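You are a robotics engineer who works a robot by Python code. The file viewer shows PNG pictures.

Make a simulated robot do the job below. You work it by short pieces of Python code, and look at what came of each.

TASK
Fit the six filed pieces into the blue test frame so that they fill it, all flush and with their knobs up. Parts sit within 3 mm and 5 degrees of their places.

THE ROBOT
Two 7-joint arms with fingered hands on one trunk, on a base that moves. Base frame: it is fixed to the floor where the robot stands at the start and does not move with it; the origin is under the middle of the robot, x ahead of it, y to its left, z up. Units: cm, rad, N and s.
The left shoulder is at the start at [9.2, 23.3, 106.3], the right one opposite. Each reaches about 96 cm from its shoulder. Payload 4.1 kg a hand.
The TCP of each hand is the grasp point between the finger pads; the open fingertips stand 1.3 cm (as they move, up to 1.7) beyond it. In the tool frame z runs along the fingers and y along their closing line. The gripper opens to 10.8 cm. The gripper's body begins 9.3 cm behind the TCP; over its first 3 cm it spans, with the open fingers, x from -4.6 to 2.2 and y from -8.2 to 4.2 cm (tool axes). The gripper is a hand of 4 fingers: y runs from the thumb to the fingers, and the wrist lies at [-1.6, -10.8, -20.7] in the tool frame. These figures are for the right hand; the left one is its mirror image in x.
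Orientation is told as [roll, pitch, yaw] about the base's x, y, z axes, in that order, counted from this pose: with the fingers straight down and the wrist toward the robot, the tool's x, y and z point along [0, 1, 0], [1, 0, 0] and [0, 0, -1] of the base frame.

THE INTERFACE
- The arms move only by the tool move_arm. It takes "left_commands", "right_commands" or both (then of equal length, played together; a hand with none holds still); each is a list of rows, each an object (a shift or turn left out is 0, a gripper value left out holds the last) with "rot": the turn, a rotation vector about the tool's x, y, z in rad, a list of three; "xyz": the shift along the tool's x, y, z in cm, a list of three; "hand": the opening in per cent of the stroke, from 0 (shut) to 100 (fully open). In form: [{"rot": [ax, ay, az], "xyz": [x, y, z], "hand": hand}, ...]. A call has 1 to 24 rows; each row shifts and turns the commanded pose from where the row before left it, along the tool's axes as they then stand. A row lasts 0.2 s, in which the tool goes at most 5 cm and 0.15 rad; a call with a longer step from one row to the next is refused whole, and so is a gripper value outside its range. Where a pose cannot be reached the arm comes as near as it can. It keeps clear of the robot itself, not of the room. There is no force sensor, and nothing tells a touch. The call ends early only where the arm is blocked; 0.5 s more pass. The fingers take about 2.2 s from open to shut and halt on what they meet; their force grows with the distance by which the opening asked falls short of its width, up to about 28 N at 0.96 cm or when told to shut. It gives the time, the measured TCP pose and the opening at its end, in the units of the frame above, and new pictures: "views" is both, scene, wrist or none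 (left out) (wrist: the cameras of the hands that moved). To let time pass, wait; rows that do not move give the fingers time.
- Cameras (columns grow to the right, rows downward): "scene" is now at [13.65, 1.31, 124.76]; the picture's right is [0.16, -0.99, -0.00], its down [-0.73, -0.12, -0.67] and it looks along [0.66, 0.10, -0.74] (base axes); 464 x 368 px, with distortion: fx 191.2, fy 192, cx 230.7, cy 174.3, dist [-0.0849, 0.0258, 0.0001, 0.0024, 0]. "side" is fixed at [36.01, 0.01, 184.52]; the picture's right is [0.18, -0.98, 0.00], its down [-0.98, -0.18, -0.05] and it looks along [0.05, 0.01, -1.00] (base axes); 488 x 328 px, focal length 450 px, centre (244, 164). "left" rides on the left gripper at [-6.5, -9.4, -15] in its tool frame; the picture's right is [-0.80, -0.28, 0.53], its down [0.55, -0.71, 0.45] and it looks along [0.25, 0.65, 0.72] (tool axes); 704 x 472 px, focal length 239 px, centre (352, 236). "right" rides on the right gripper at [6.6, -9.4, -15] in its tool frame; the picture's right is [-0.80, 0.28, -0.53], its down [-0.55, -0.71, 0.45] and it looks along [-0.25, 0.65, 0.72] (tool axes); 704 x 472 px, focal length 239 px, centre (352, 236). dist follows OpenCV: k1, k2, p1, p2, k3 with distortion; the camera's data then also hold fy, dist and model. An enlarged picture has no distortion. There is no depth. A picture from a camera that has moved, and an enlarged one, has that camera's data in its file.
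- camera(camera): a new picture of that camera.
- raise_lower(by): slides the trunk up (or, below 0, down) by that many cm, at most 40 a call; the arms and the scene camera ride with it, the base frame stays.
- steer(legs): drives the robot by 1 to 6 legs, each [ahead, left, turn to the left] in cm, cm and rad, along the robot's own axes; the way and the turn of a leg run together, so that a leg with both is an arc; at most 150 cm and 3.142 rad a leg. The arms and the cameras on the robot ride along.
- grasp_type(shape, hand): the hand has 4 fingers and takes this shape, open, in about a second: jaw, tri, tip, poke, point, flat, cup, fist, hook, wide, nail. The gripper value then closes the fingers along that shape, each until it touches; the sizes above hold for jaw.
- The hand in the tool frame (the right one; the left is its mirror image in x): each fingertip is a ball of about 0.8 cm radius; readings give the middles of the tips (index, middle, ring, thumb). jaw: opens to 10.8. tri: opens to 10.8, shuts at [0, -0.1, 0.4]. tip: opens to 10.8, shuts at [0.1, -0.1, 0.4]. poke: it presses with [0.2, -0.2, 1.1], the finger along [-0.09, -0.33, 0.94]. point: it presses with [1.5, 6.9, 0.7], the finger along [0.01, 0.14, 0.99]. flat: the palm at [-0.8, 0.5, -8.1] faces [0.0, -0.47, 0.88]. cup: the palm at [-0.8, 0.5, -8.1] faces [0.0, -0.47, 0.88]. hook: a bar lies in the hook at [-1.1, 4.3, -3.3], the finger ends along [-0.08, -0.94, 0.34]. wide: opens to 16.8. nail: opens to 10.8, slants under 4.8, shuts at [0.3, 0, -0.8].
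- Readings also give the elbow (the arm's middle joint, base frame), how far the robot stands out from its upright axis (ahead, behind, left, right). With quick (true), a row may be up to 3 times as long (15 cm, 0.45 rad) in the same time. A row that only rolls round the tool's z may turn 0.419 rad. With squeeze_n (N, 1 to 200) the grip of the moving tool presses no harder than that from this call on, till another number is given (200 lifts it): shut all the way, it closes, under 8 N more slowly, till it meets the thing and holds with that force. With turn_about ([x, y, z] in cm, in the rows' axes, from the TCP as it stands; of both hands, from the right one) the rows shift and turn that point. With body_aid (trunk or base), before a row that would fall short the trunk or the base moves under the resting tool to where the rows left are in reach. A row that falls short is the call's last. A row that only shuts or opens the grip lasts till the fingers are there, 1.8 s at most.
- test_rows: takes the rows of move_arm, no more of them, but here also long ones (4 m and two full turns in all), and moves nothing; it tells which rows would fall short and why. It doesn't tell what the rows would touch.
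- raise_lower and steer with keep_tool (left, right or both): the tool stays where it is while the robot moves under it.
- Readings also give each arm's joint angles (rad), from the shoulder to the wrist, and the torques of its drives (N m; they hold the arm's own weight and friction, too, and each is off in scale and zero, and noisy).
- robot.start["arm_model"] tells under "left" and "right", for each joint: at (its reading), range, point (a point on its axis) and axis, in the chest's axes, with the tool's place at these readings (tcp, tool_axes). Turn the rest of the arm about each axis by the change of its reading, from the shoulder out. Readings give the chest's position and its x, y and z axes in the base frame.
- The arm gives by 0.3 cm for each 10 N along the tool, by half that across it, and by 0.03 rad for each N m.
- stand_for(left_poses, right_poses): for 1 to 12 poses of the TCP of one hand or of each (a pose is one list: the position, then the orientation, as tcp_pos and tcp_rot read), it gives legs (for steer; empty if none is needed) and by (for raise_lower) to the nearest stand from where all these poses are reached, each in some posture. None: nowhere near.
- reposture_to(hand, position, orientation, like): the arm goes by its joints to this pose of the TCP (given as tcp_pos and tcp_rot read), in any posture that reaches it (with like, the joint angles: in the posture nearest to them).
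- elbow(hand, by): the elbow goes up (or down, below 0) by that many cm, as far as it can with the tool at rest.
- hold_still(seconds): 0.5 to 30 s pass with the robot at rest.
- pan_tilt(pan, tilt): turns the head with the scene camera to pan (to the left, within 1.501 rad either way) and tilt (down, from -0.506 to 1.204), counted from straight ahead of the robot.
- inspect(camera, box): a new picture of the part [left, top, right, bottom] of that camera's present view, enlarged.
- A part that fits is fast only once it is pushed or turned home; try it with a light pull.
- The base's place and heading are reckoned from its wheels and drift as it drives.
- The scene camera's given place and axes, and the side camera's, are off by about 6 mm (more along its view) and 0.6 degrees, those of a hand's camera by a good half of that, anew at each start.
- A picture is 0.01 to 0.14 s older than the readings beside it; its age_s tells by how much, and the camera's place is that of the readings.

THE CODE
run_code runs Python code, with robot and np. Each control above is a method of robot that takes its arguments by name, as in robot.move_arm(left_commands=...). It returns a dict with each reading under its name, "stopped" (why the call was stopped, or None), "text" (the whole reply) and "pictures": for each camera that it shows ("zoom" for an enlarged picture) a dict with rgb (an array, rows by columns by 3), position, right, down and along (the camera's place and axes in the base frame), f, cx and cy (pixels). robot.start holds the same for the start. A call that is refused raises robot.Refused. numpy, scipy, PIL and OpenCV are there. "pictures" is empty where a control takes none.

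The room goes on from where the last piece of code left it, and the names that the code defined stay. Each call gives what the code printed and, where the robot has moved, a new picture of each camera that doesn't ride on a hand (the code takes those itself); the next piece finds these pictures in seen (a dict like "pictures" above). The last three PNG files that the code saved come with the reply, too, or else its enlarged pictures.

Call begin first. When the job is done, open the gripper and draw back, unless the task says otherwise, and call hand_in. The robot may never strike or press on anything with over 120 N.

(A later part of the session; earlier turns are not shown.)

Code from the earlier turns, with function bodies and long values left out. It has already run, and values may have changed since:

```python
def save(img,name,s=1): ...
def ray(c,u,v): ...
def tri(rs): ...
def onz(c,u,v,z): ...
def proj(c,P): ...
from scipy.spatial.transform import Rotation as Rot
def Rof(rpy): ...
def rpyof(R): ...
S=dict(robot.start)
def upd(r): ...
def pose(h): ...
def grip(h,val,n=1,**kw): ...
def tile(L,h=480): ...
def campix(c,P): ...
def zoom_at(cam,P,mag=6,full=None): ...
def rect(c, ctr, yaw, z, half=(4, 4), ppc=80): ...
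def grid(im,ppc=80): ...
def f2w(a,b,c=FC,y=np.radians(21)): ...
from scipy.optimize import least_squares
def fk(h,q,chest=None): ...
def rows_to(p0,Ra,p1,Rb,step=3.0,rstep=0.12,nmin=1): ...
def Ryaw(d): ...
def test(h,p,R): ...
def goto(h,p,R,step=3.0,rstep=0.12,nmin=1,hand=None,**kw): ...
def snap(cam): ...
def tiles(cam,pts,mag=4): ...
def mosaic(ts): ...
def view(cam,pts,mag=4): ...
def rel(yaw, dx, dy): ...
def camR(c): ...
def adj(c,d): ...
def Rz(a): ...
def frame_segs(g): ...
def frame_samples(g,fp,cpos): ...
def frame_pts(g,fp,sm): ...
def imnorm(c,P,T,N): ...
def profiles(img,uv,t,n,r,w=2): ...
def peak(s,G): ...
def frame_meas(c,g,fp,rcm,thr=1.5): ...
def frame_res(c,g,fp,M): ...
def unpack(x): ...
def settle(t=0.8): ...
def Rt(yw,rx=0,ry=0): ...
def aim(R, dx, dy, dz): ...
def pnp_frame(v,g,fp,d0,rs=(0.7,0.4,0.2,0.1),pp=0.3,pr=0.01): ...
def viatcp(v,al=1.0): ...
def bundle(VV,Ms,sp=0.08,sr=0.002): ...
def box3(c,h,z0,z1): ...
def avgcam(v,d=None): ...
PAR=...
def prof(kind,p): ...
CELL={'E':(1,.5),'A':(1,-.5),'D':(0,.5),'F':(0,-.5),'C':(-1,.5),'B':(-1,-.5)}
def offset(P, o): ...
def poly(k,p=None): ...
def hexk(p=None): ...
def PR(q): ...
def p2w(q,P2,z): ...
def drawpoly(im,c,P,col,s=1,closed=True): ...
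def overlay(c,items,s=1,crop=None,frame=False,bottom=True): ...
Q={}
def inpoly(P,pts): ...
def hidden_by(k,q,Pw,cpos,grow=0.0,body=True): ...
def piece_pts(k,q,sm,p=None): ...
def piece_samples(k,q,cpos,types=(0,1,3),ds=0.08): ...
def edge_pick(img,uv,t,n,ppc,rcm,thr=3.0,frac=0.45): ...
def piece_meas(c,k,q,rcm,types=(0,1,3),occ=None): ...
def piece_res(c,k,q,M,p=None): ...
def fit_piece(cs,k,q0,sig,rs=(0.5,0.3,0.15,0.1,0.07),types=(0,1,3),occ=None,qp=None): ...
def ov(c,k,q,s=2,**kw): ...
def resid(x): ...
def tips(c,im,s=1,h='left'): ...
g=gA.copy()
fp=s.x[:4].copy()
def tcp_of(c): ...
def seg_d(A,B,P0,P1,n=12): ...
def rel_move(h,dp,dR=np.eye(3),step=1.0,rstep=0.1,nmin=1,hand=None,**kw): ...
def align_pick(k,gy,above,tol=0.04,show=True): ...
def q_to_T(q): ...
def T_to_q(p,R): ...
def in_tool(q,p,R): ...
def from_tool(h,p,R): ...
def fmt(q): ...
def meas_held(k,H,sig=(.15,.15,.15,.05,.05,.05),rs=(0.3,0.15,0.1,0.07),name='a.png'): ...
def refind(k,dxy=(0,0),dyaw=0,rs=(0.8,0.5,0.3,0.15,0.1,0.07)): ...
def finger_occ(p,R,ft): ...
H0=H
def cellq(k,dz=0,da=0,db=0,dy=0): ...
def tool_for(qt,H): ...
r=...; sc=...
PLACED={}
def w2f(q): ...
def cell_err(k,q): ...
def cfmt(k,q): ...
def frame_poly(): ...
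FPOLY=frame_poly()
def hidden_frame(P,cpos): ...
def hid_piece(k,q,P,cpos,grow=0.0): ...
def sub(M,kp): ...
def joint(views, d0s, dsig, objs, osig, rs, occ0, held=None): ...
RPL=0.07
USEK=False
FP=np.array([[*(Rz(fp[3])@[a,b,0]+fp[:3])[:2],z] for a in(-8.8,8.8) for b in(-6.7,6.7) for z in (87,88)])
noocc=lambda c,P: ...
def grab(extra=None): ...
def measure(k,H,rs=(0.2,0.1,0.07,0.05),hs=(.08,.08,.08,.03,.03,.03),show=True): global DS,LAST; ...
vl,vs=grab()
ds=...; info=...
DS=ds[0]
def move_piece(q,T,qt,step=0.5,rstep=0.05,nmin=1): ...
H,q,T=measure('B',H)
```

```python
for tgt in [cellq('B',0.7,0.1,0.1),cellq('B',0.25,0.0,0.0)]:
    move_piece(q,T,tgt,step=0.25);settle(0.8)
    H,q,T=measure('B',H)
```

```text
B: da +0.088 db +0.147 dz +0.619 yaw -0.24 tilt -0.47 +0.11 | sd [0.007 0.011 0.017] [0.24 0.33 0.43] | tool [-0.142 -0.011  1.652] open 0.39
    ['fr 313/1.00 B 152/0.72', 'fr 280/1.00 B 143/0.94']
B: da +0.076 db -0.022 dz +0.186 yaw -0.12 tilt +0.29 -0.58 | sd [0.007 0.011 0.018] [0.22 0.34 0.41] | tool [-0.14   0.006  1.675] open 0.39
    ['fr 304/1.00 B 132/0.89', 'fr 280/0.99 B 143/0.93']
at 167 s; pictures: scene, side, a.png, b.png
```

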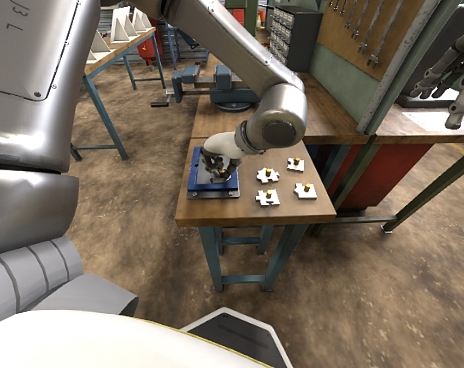

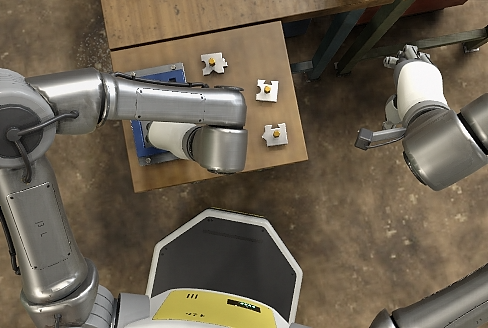

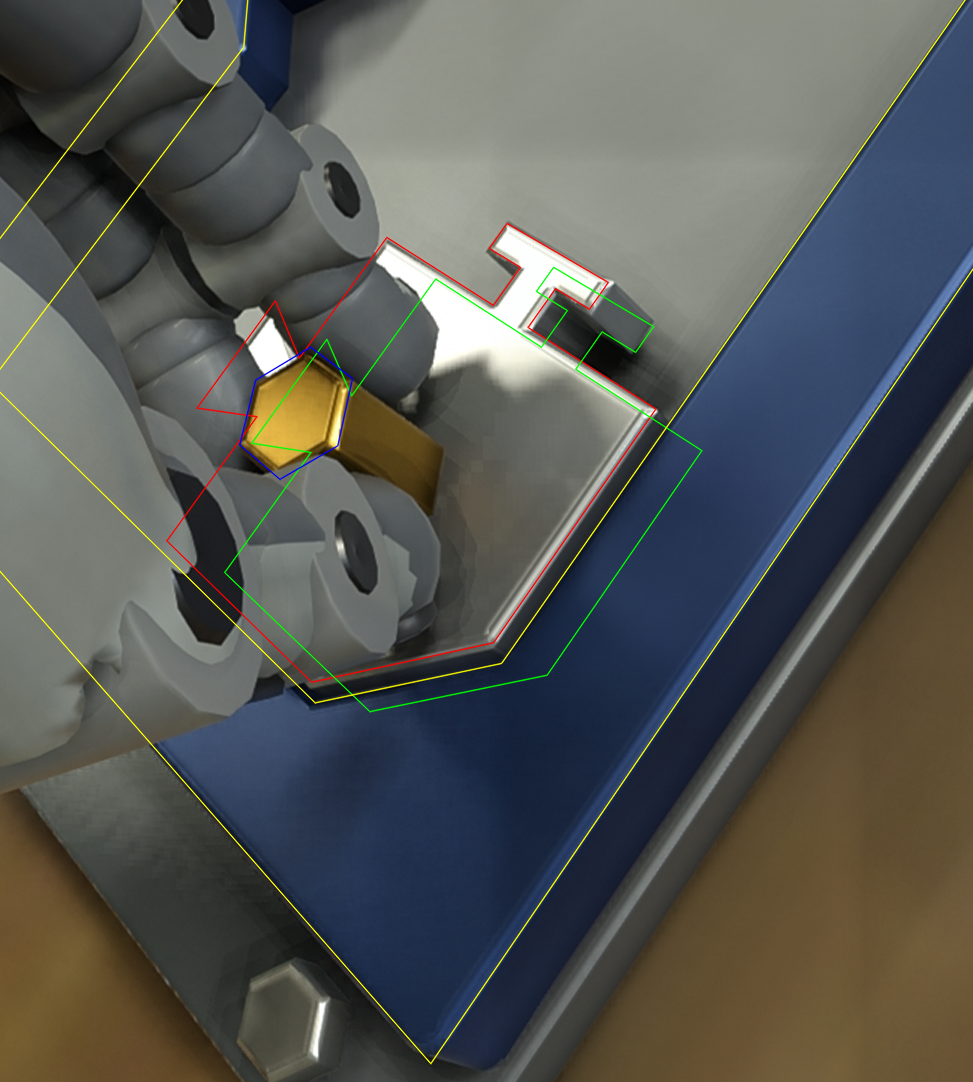

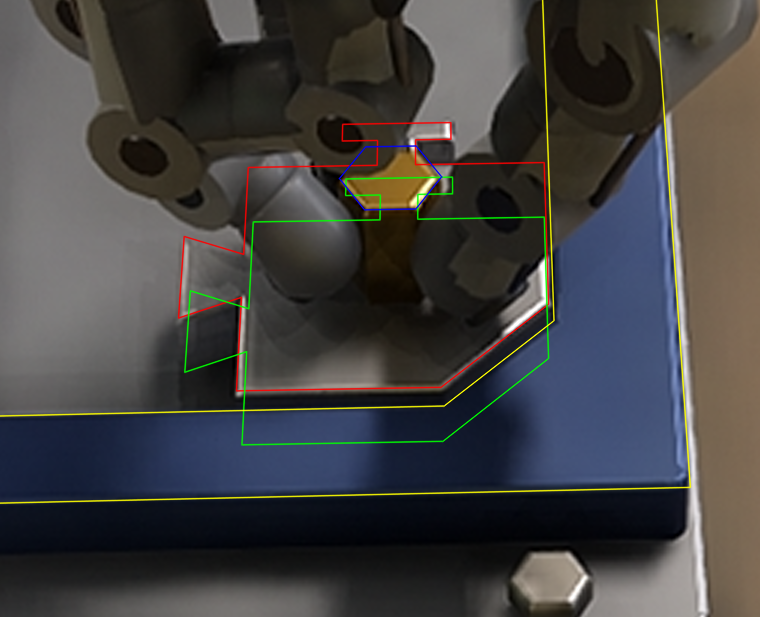

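```python
def shift_piece(k,q,da,db,dz,dyaw=0,step=0.25):
    dp=Rz(fp[3])@[da,db,dz];return rel_move('left',dp,Rz(np.radians(dyaw)),step)
e=cell_err('B',q)
shift_piece('B',q,-e[0],-e[1],-e[2]-0.03,0);settle(0.6)
H,q,T=measure('B',H)
```

```text
B: da -0.021 db -0.006 dz -0.012 yaw -0.11 tilt +0.71 +0.05 | sd [0.007 0.012 0.019] [0.24 0.35 0.42] | tool [-0.136  0.019  1.66 ] open 0.43
    ['fr 302/1.00 B 128/0.88', 'fr 279/1.00 B 140/0.90']
at 168 s; pictures: scene, side, a.png, b.png
```

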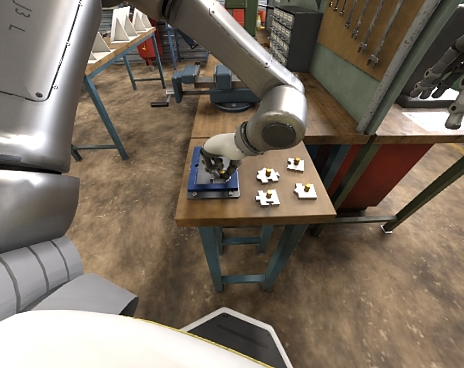

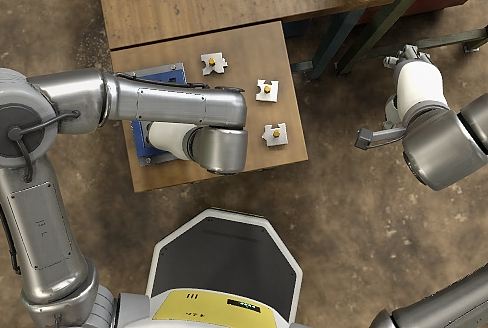

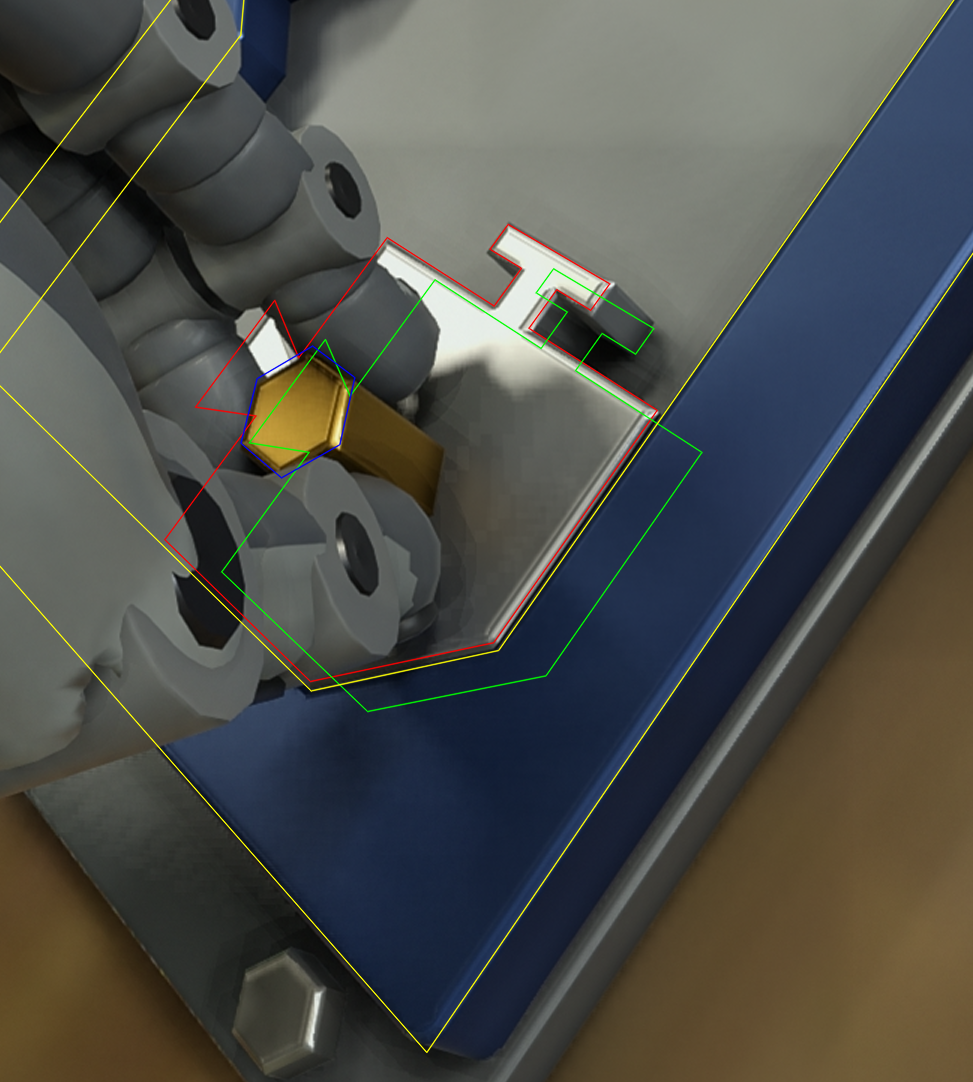

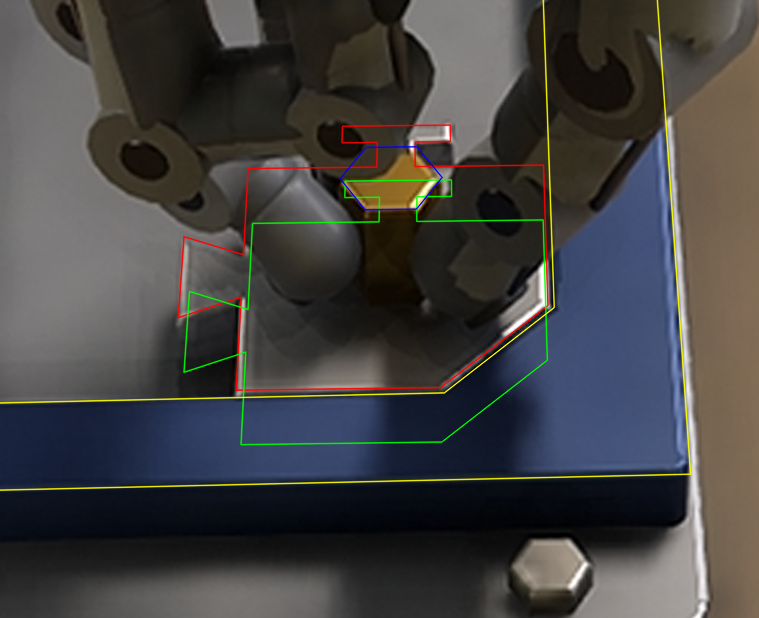

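```python
def release(k,q,opn=20):
    r=grip('left',opn);r=settle(0.5);print(r['left_opening'],r['left_fingertips'])
    rel_move('left',[0,0,2.5],step=0.5)
    qq=q.copy();qq[2]=fp[2];qq[4:]=0;PLACED[k]=qq
    rel_move('left',[0,0,5],step=1.5)
DSIDE=None
def survey(pos=None,yaw=None,side=False,sig=0.1,rs=(0.15,0.1,0.07,0.05),zfree=False):
    global DSIDE,RPL,LAST
    if pos is not None: goto('left',pos,Ryaw(yaw),step=2)
    settle(0.8);vl,vs=grab();occ=finger_occ(*tcp_of(vl),S['left_fingertips'])
    vv=[vl,vs];d0=[np.zeros(6),DS];sg=[[.06]*3+[.0015]*3,[.1]*3+[.003]*3]
    if side:
        v3=view('side',FP,6)
        if DSIDE is None:
            _,_,ds,_,info=joint([v3],[np.zeros(6)],[[.6,.6,1.2]+[.012]*3],{},{},(1.2,0.8,0.4,0.2,0.1),noocc);DSIDE=ds[0];print(DSIDE,info)
        vv.append(v3);d0.append(DSIDE);sg.append([.05]*3+[.001]*3)
    ex=occ
    for j in PLACED: ex=(lambda c,P,j=j,e=ex:e(c,P)|hid_piece(j,PLACED[j],P,c['position'],0.15))
    cs,_,ds,_,_=joint(vv,d0,sg,{},{},(0.4,0.2),ex)
    RPL=0.15;z=(0.1,0.03,0.03) if zfree else (0.01,0.002,0.002)
    cs,qs,d2,sd,info=joint(cs,[np.zeros(6)]*len(cs),sg,dict(PLACED),{j:[sig,sig,z[0],.03,z[1],z[2]] for j in PLACED},rs,occ);RPL=0.07
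    for j in qs:
        print(cfmt(j,qs[j]),sd[j][:3].round(3))
        if not zfree: qs[j][2]=fp[2];qs[j][4:]=0;PLACED[j]=qs[j].copy()
    print(info);LAST=(cs,qs)
    for c,n,s_ in zip(cs,'abc',(1,2,2)): save(overlay(c,qs.items(),s_,FP,True,False),n+'.png')
release('B',q)
survey([47,28,96],21,side=True)
```

```text
1.94 [[-1.01, 1.96, 0.6], [0.91, 1.84, 0.43], [2.73, -0.82, -6.03], [0.14, -1.9, 0.3]]
[ 0.0081 -0.1464 -0.3808  0.0052  0.004  -0.0016] ['fr 378/1.00 ']
B: da -0.038 db -0.027 dz +0.004 yaw +0.26 tilt +0.01 +0.10 [0.005 0.004 0.008]
['fr 485/1.00 B 217/0.71', 'fr 446/1.00 B 244/0.97', 'fr 378/1.00 B 276/0.97']
at 176 s; pictures: scene, side, a.png, b.png, c.png
```

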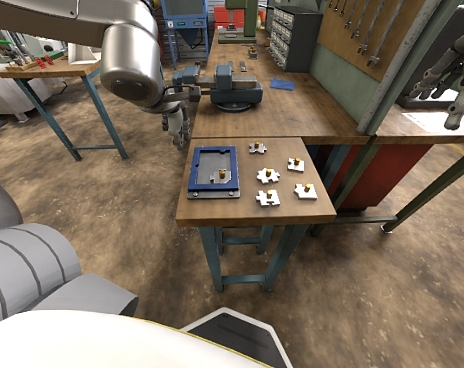

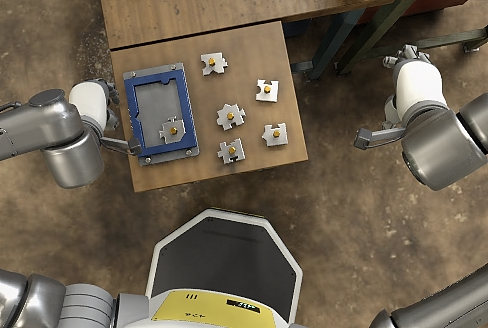

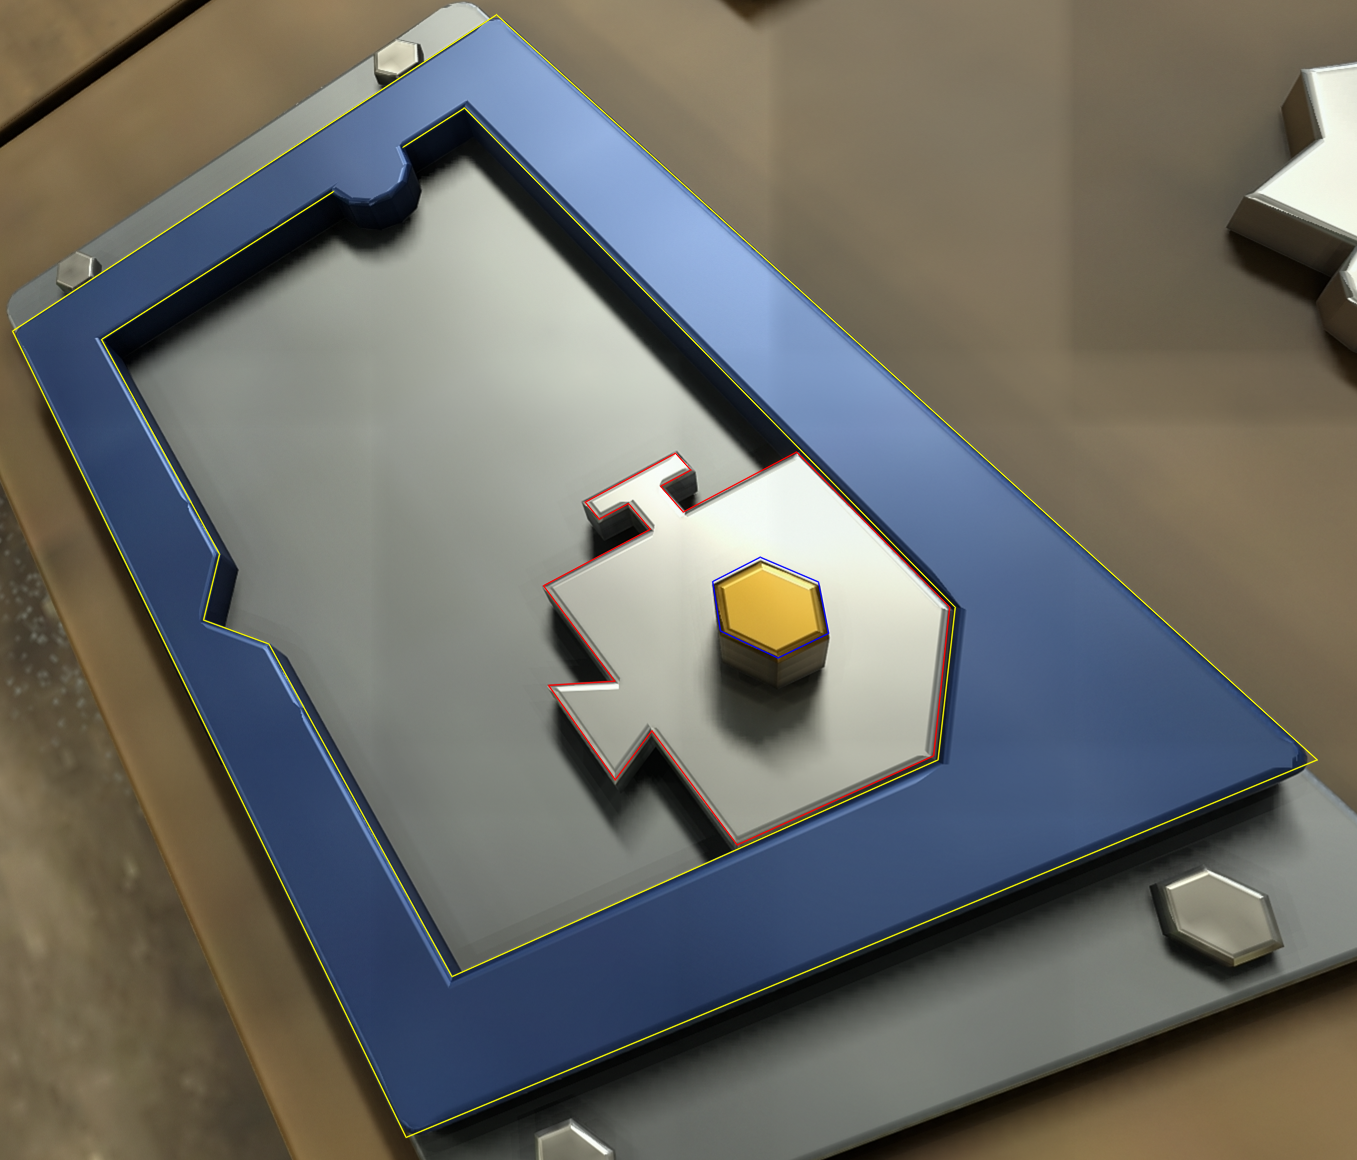

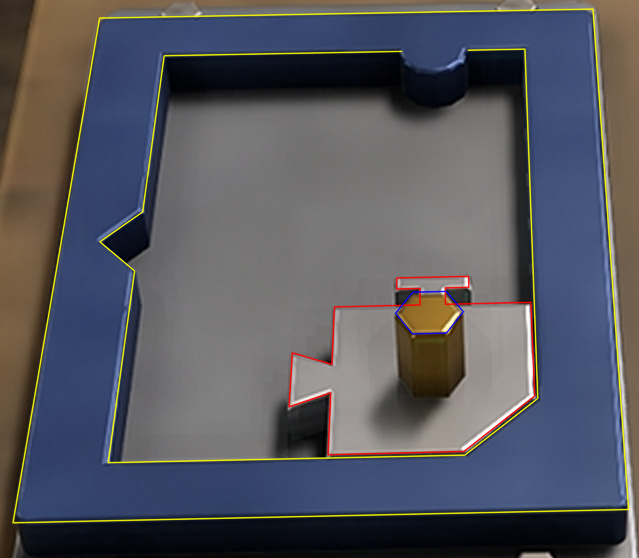

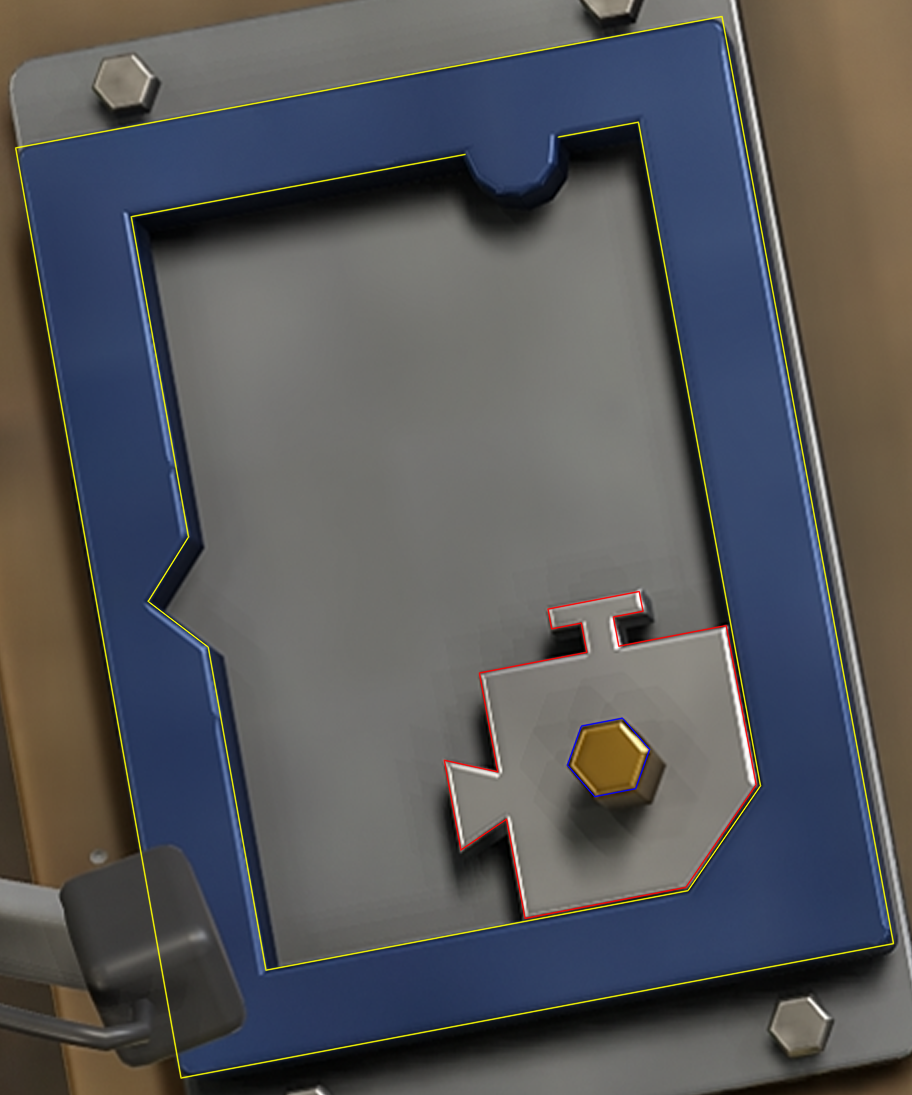

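```python
def travel(p,yw,z=97):
    p0,R=pose('left');y0=np.degrees(rpyof(R)[2])
    if p0[2]<z-1: goto('left',[p0[0],p0[1],z],R,step=1.5)
    if abs(yw-y0)>120: goto('left',[(p0[0]+p[0])/2,(p0[1]+p[1])/2,z],Ryaw((yw+y0)/2))
    goto('left',[p[0],p[1],z],Ryaw(yw))
def pick(k,gy):
    yw=(np.degrees(Q[k][3])+gy+100)%360-100
    grip('left',26);travel(Q[k],yw,96)
    goto('left',[*Q[k][:2],92],Ryaw(yw),step=1.5)
    q,c=align_pick(k,gy,2.2,0.1,False);q,c=align_pick(k,gy,0.0,0.05,False)
    H=in_tool(q,*tcp_of(c))
    r=grip('left',0,squeeze_n=7);r=settle(1.0);print(r['left_opening'],r['left_fingertips'])
    H,q,c=meas_held(k,H,sig=(.15,.15,.05,.05,.03,.03),name=None)
    rel_move('left',[0,0,0.7],step=0.2);r=settle(1.2);print(r['left_opening'],r['left_fingertips'])
    H,q,c=meas_held(k,H,sig=(.15,.15,.08,.05,.08,.08))
    return H,q,c
GP=np.array([-0.06,0.0,0.38])
H,q,c=pick('F',60)
```

```text
piece [43.6929  3.5716 87.2871] 24.2 [(234, 0.76)] err [-0.1633  0.1069 -1.0902] [ 0.2258  0.0303 -0.0201]
piece [43.7442  3.4673 87.265 ] 24.16 [(215, 0.76)] err [ 0.1077 -0.1586 -0.0123] [ 0.2002  0.076  -0.0088]
piece [43.8482  3.5161 87.2316] 23.88 [(208, 0.72)] err [-0.0202  0.0184 -0.0038] [-0.2611 -0.1514 -0.2926]
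piece [43.8528  3.5149 87.226 ] 23.85 [(209, 0.73)] err [-0.0205  0.0172 -2.2096] [-0.2619 -0.1513 -0.321 ]
piece [43.7718  3.6129 87.2837] 23.99 [(142, 0.65)] err [-0.0102  0.0366  0.0365] [ 0.082  -0.1139  0.2271]
0.29 [[-0.96, 0.91, 0.5], [0.93, 0.83, 0.41], [2.7, -0.53, -7.02], [0.0, -1.34, 0.42]]
held xyz [43.751  3.595 87.266] yaw 23.44 tilt [1.99 1.41] [(137, 0.98)] in tool [-0.0299 -0.0276  1.4418] sd [0.0143 0.0244 0.0467] [0.6294 0.6548 1.1636]
0.3 [[-1.01, 0.82, 0.51], [1.03, 1.0, 0.36], [2.7, -0.56, -7.03], [-0.11, -0.97, 0.24]]
held xyz [43.617  3.388 87.845] yaw 21.16 tilt [2.37 5.4 ] [(54, 0.54)] in tool [ 0.0452 -0.2     1.4603] sd [0.0221 0.0404 0.0771] [1.6362 1.6912 3.1862]
at 193 s; pictures: scene, side, a.png
```

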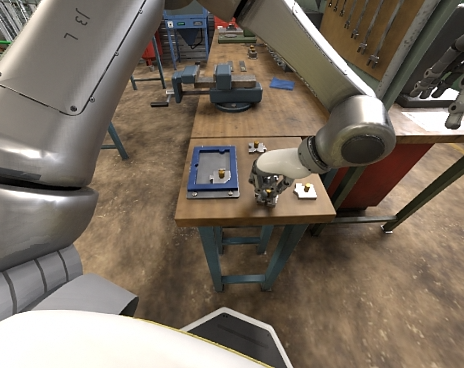

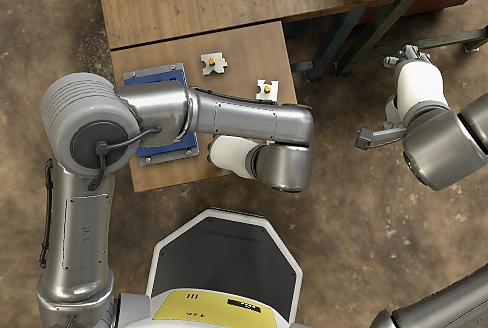

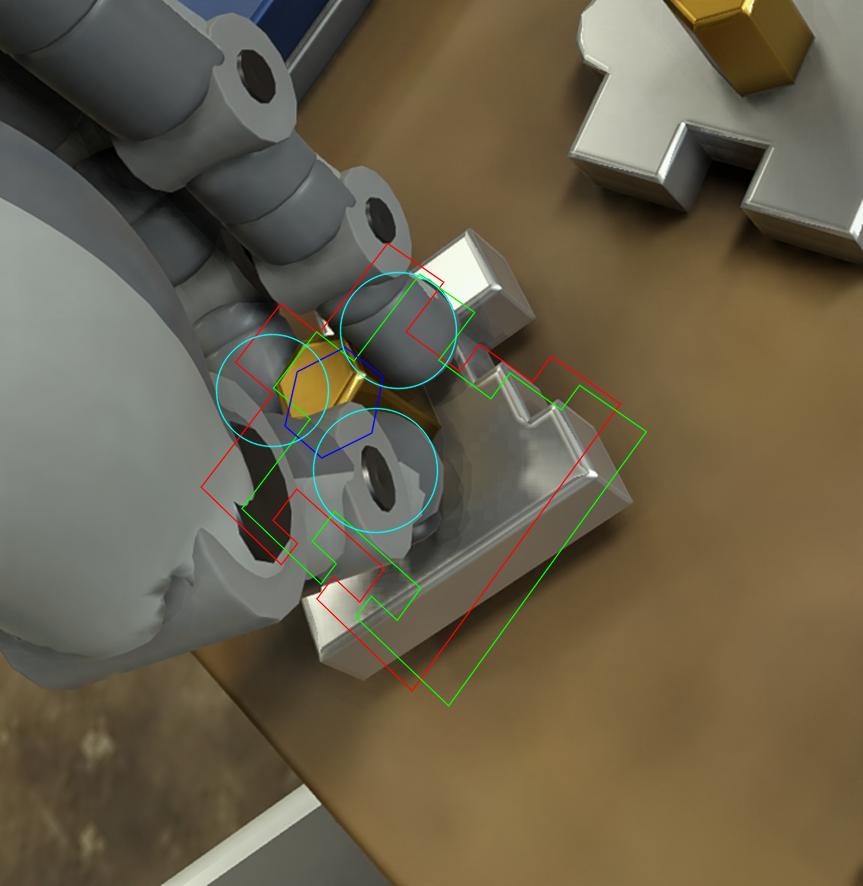

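```python
def search_held(k,q0,cs,occ,yaws=(-30,-20,-10,0,10,20,30),tilts=((0,0),),piv=1.1):
    best=[]
    for dy in yaws:
        for tx,ty in tilts:
            q=q0.copy();q[3]+=np.radians(dy);q[4:]=np.radians([tx,ty]);q[:3]=q0[:3]+PR(q0)[:,2]*piv-PR(q)[:,2]*piv
            try: qq,MM,info,sd=fit_piece(cs,k,q,[.2,.2,.15,.15,.15,.15],types=(0,1,2),occ=occ,rs=(0.45,0.25,0.12,0.07))
            except Exception as ex: continue
            best.append((sum(a*b for a,b in info),qq,info))
    best.sort(key=lambda t:-t[0])
    for b in best[:3]: print(round(b[0]),fmt(b[1]),b[2])
    return best[0][1]
r=settle(1.0);print(r['left_opening'],r['left_fingertips'])
vl=avgcam(view('left',box3(q,4,86,90),5));vs=adj(view('scene',box3(q,4,86,91),6),DS)
p,R=tcp_of(vl);occ=finger_occ(p,R,S['left_fingertips'])
q0=Q['F'].copy();q0[2]+=0.55
qq=search_held('F',q0,[vl],occ,(-30,-20,-10),((0,0),(10,0),(10,10),(10,-10),(0,10),(-10,0)))
save(overlay(vl,[('F',qq)],1.2),'a.png');save(overlay(vs,[('F',qq)],2.5),'b.png')
```

```text
0.19 [[-0.94, 0.82, 0.46], [1.04, 0.92, 0.4], [2.7, -0.56, -7.03], [-0.18, -1.13, 0.34]]
173 xyz [43.618  3.744 87.594] yaw -2.57 tilt [-1.12 -1.67] [(186, 0.93)]
169 xyz [43.625  3.732 87.621] yaw -2.57 tilt [-1.09 -1.67] [(186, 0.91)]
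169 xyz [43.626  3.729 87.626] yaw -2.54 tilt [-1.24 -1.54] [(186, 0.91)]
at 194 s; pictures: scene, side, a.png, b.png
```

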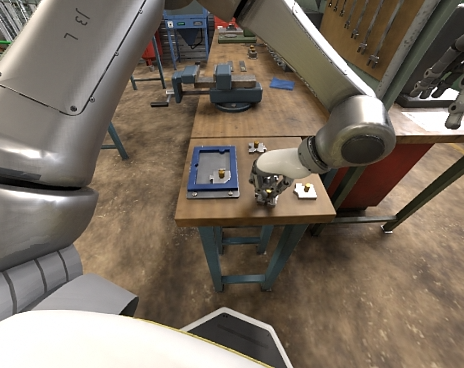

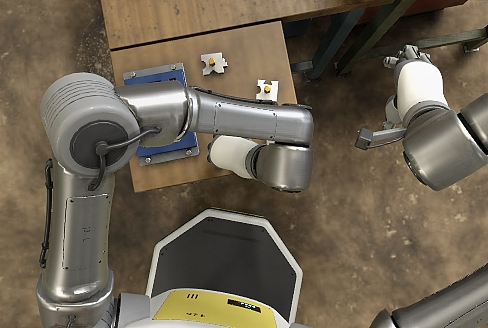

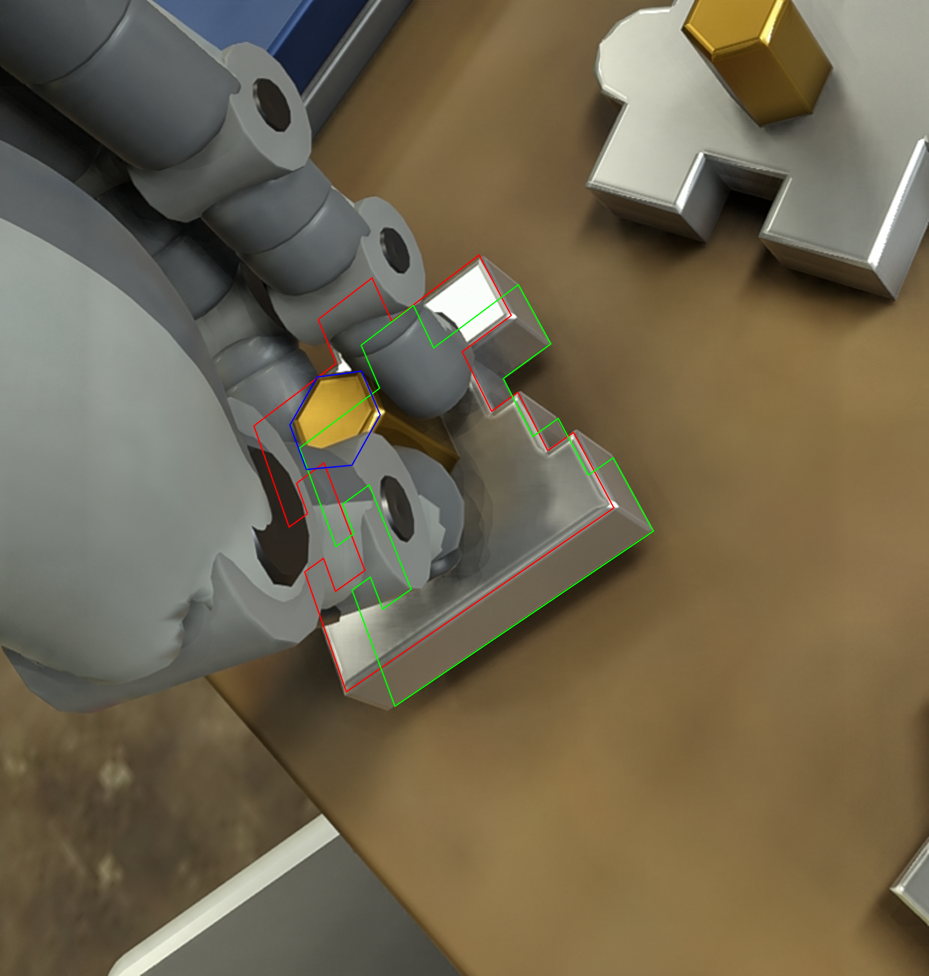

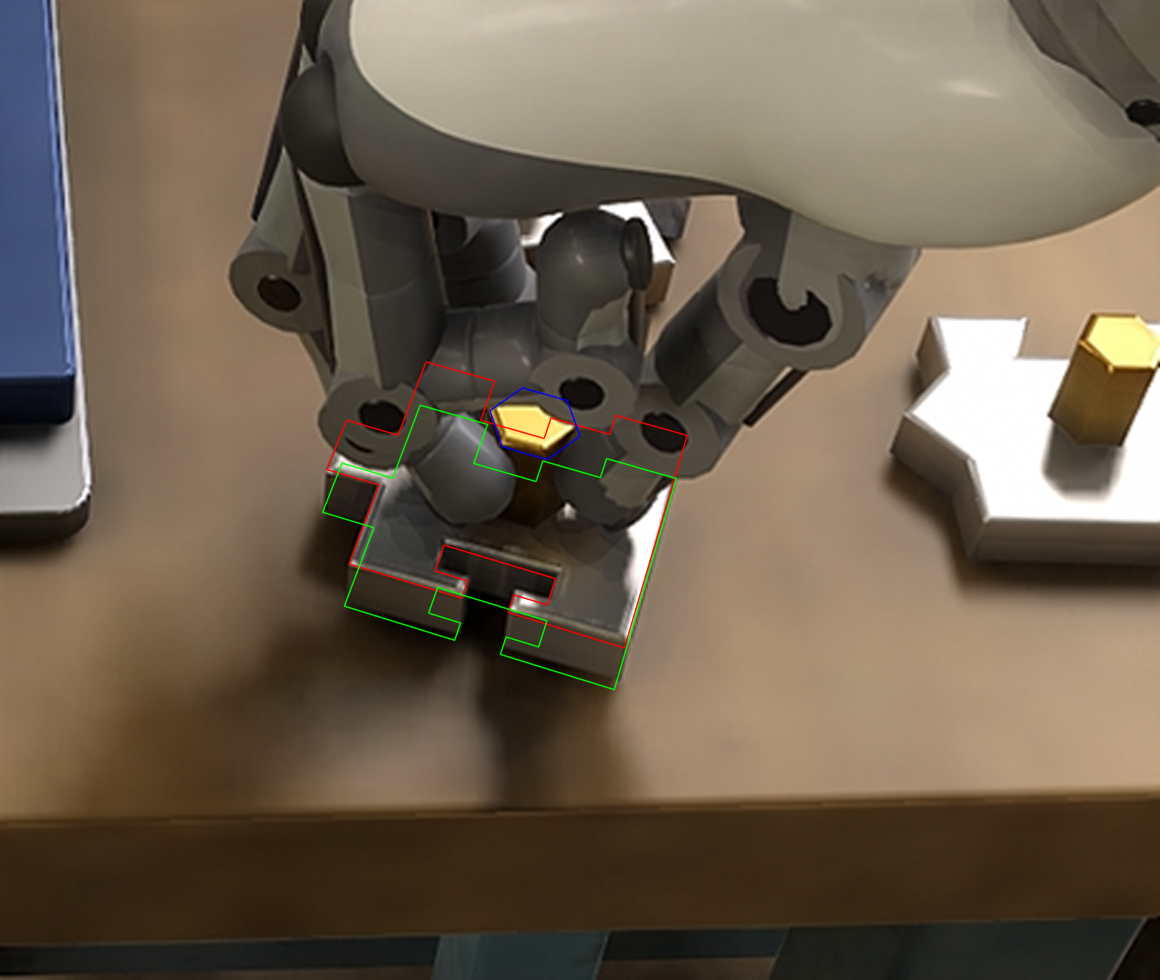

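```python
H=in_tool(qq,p,R);H0=H
for i in range(2):
    r=settle(2);print(r['left_opening'],r['left_fingertips']);H,q,c=meas_held('F',H0,name=None)
rel_move('left',[0,0,0.4],step=0.2)
for d in(0.5,-0.5):
    rel_move('left',[0,d,0],Rz(d*0.1),step=0.5);r=settle(1);print(r['left_opening'],r['left_fingertips']);H,q,c=meas_held('F',H0)
    print(np.degrees(Rot.from_matrix(H0[1].T@H[1]).as_rotvec()))
```

```text
0.19 [[-0.94, 0.82, 0.46], [1.04, 0.92, 0.4], [2.7, -0.56, -7.03], [-0.18, -1.13, 0.34]]
held xyz [43.584  3.801 87.47 ] yaw -2.55 tilt [-0.69 -1.83] [(187, 0.92)] in tool [0.1234 0.2079 1.8341] sd [0.0203 0.0408 0.0862] [0.2201 0.3886 0.523 ]
0.2 [[-0.94, 0.82, 0.46], [1.04, 0.92, 0.4], [2.7, -0.56, -7.03], [-0.18, -1.13, 0.34]]
held xyz [43.581  3.8   87.47 ] yaw -2.51 tilt [-0.6  -1.76] [(187, 0.91)] in tool [0.1259 0.2065 1.8347] sd [0.0202 0.0407 0.086 ] [0.2201 0.3887 0.5238]
0.2 [[-0.94, 0.82, 0.46], [1.04, 0.92, 0.4], [2.7, -0.56, -7.03], [-0.18, -1.13, 0.34]]
held xyz [43.554  4.301 87.871] yaw 0.51 tilt [-0.4 -1.6] [(187, 0.94)] in tool [0.1361 0.2219 1.8725] sd [0.0223 0.0396 0.0855] [0.2212 0.3909 0.5194]
[0.53   0.0872 0.0282]
0.2 [[-0.94, 0.82, 0.46], [1.04, 0.92, 0.4], [2.7, -0.56, -7.03], [-0.18, -1.13, 0.34]]
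held xyz [43.593  3.836 87.925] yaw -2.54 tilt [-0.4  -1.97] [(186, 0.91)] in tool [0.1168 0.1907 1.7942] sd [0.0198 0.0409 0.0856] [0.2191 0.3942 0.5173]
[0.4382 0.0543 0.0213]
at 202 s; pictures: scene, side, a.png
```

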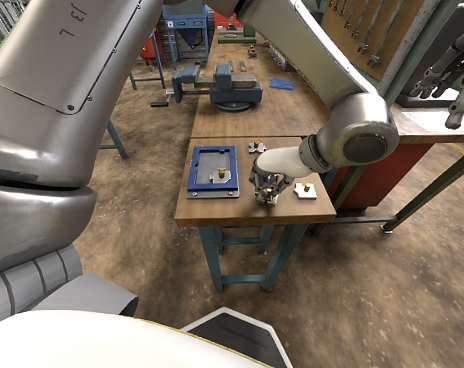

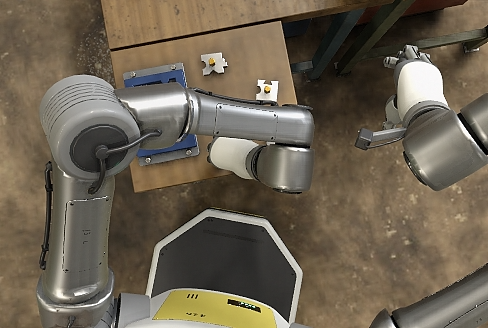

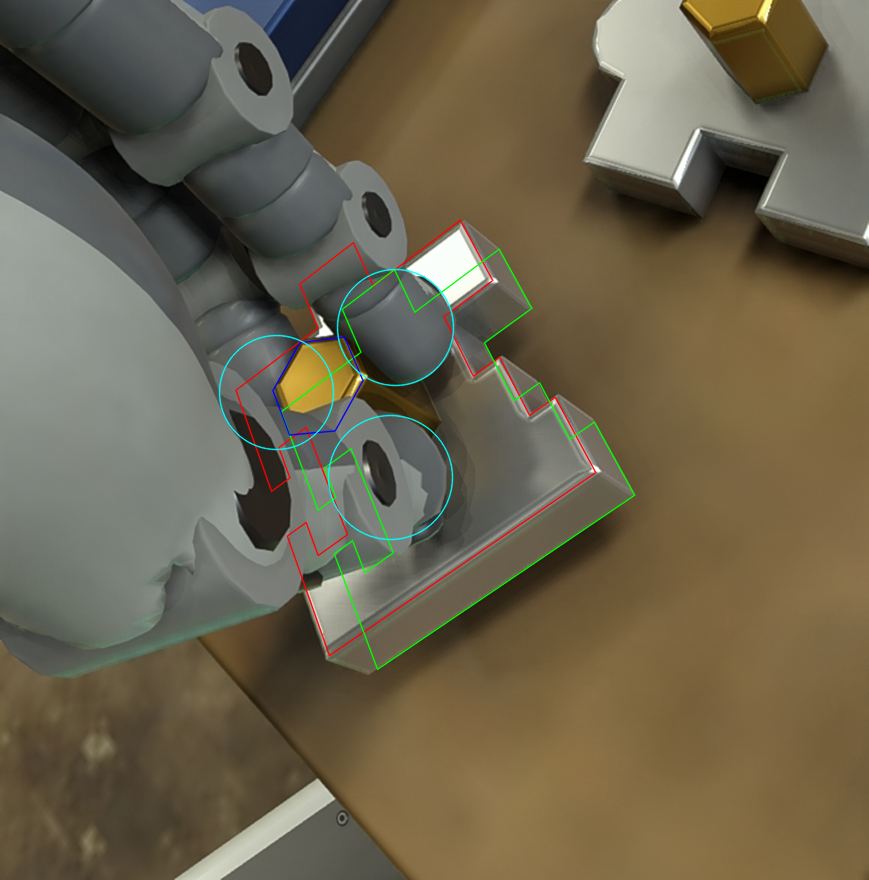

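```python
H=in_tool(qq,p,R)
def carry(k,H,dz=4.3):
    p0,R=pose('left');rel_move('left',[0,0,fp[2]+dz+1.6-p0[2]],step=0.8)
    pt,Rt_=tool_for(cellq(k,dz),H);t=test('left',pt,Rt_)['text']
    if 'every row' not in t: print(t);return False
    goto('left',pt,Rt_,step=1.2,rstep=0.07);r=settle(1);print(r['left_opening'],r['left_fingertips'],r['left_joint angles']);return True
if carry('F',H):
    H,q,T=measure('F',H,rs=(0.3,0.2,0.1,0.07,0.05),hs=(.15,.15,.2,.05,.05,.05))
```

```text
0.2 [[-0.94, 0.82, 0.46], [1.04, 0.92, 0.4], [2.7, -0.56, -7.03], [-0.18, -1.13, 0.34]] [2.183, 0.82, -2.114, 1.74, -1.063, 1.693, -0.304]
F: da +0.067 db -0.008 dz +4.255 yaw +0.08 tilt -0.91 +1.50 | sd [0.009 0.008 0.014] [0.18 0.31 0.41] | tool [0.076 0.101 1.629] open 0.2
    ['fr 279/1.00 F 182/0.91 B 101/1.00', 'fr 385/0.99 F 235/0.93 B 232/0.98']
at 208 s; pictures: scene, side, a.png, b.png
```

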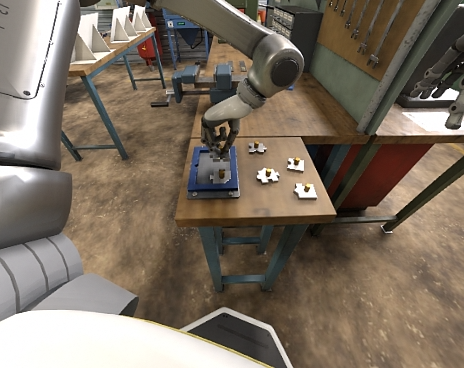

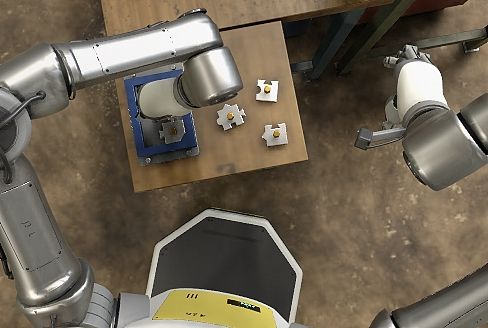

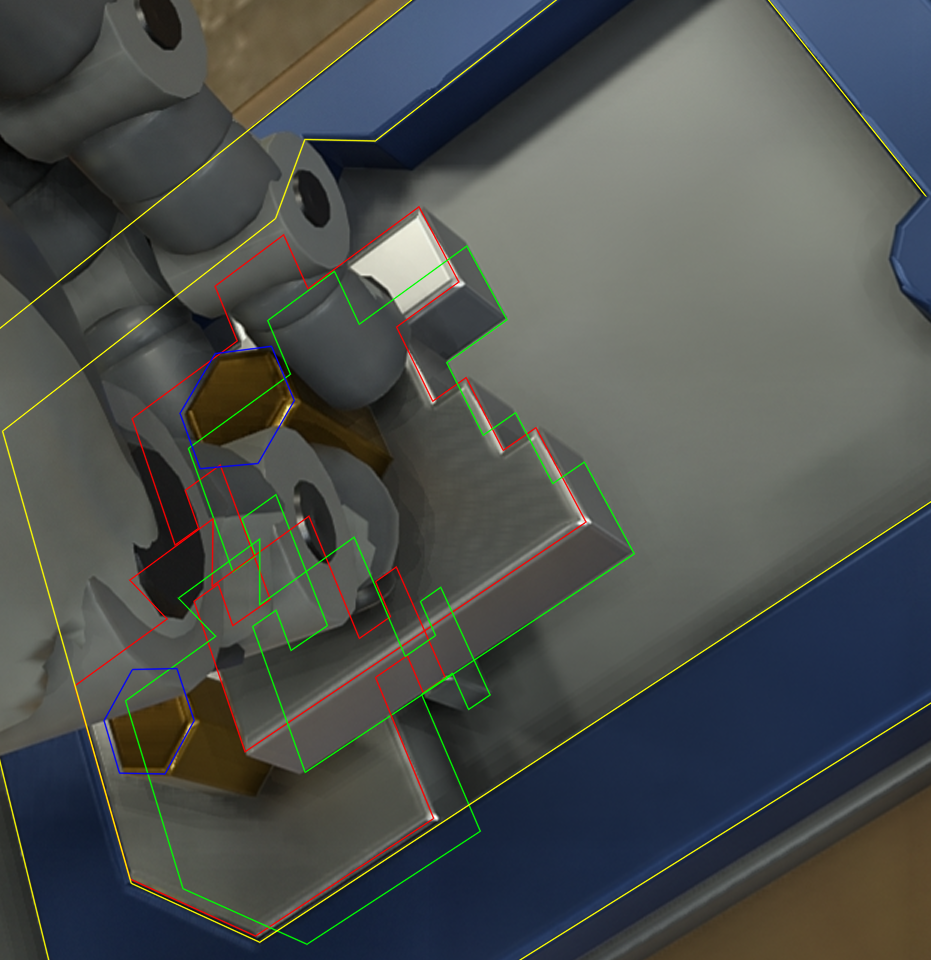

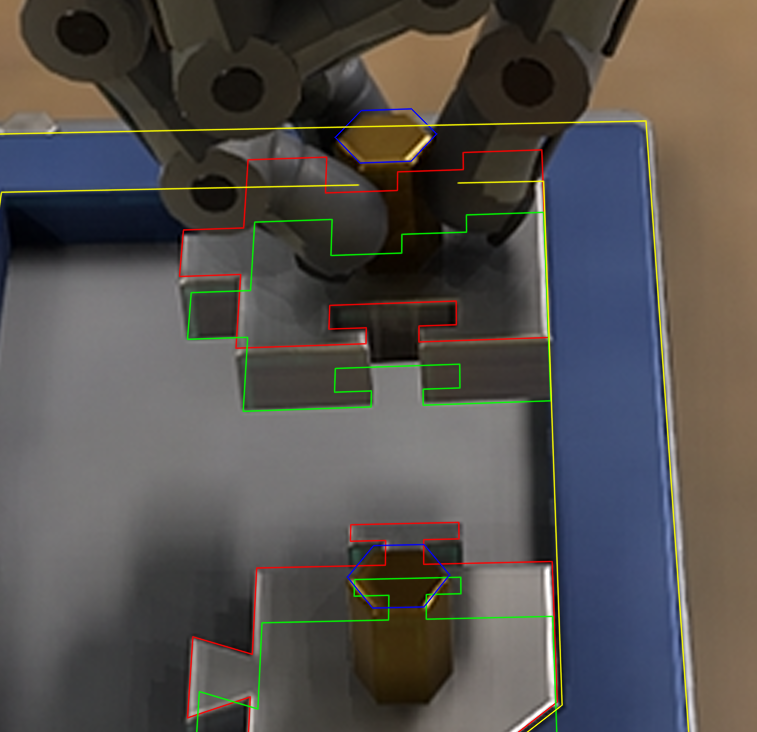

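```python
from scipy.optimize import minimize
def sdist(P,pts):
    a=P;b=np.roll(P,-1,0);d=b-a;w=pts[:,None]-a[None];t=np.clip((w*d).sum(2)/(d*d).sum(1),0,1)
    D=np.linalg.norm(w-t[...,None]*d,axis=2).min(1);return np.where(inpoly(P,pts),-D,D)
def fpoly(k,q,z=0): return ((p2w(q,poly(k),z)-fp[:3])@Rz(fp[3]))[:,:2]
def gaps(k,q,z=0,others=None):
    P=fpoly(k,q,z);out={'frame':np.r_[-sdist(FPOLY,P),sdist(P,FPOLY)]}
    for j,qj in (PLACED if others is None else others).items():
        if j!=k: Pj=fpoly(j,qj);out[j]=np.r_[sdist(Pj,P),sdist(P,Pj)]
    return out
def gmin(k,q,z=0): return {j:round(float(v.min()),3) for j,v in gaps(k,q,z).items()}
def best_target(k):
    def cost(x):
        v=np.concatenate(list(gaps(k,cellq(k,0,x[0],x[1],x[2]*20)).values()))
        return np.log(np.exp(-v/0.012).sum())*0.012+3*(x[0]**2+x[1]**2+x[2]**2)
    s=minimize(cost,np.zeros(3),method='Nelder-Mead',options=dict(initial_simplex=np.r_[np.zeros((1,3)),np.eye(3)*0.03],xatol=1e-3,fatol=1e-5))
    t=(s.x[0],s.x[1],s.x[2]*20);print('target',np.round(t,3),gmin(k,cellq(k,0,*t)));return t
def servo(k,H,q,T,tg,dz,n=5,tol=0.025,gain=0.85):
    for it in range(n):
        qt=cellq(k,dz,*tg);e=cell_err(k,q)-[tg[0],tg[1],dz,tg[2],0,0]
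        if np.abs(e[:2]).max()<tol and abs(e[2])<0.08 and abs(e[3])<0.4 and np.abs(e[4:]).max()<0.8: break
        if abs(e[2])<0.3:
            qt=q+gain*np.r_[qt[:3]-q[:3],(qt[3]-q[3]+np.pi)%(2*np.pi)-np.pi,qt[4:]-q[4:]]
        move_piece(q,T,qt,step=0.4);settle(0.8);H,q,T=measure(k,H,show=False)
    print('gaps at underside',gmin(k,q,-1.2));return H,q,T
def show(k):
    cs,qs=LAST;q=qs[k];cr=box3(q,4.3,min(q[2]-1.2,87.5),q[2]+0.5)
    save(overlay(cs[0],qs.items(),1.5,cr,True,),'a.png');save(overlay(cs[1],qs.items(),3,cr,True),'b.png')
tg=best_target('F')
H,q,T=servo('F',H,q,T,tg,1.9,n=1)
H,q,T=servo('F',H,q,T,tg,1.45);show('F')
```

```text
target [-0.033 -0.003  0.212] {'frame': 0.085, 'B': 0.084}
F: da +0.032 db +0.074 dz +1.986 yaw +0.04 tilt -0.02 -0.15 | sd [0.008 0.007 0.013] [0.18 0.3  0.39] | tool [0.071 0.093 1.612] open 0.2
gaps at underside {'frame': 0.169, 'B': 0.001}
F: da -0.120 db -0.004 dz +1.443 yaw +0.26 tilt +0.55 -0.21 | sd [0.008 0.007 0.014] [0.18 0.33 0.39] | tool [0.071 0.094 1.612] open 0.2
F: da -0.039 db -0.033 dz +1.411 yaw +0.29 tilt +0.04 -0.11 | sd [0.008 0.007 0.014] [0.18 0.32 0.39] | tool [0.071 0.094 1.611] open 0.2
F: da +0.040 db -0.036 dz +1.481 yaw +0.27 tilt +0.03 -0.12 | sd [0.008 0.007 0.014] [0.18 0.32 0.39] | tool [0.071 0.096 1.614] open 0.2
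F: da +0.025 db +0.061 dz +1.452 yaw +0.28 tilt +0.00 -0.14 | sd [0.008 0.007 0.014] [0.18 0.32 0.39] | tool [0.07  0.092 1.608] open 0.2
F: da -0.131 db +0.066 dz +1.426 yaw +0.27 tilt +0.07 +0.32 | sd [0.008 0.007 0.014] [0.19 0.33 0.39] | tool [0.071 0.093 1.612] open 0.2
gaps at underside {'frame': 0.154, 'B': -0.011}
at 218 s; pictures: scene, side, a.png, b.png
```

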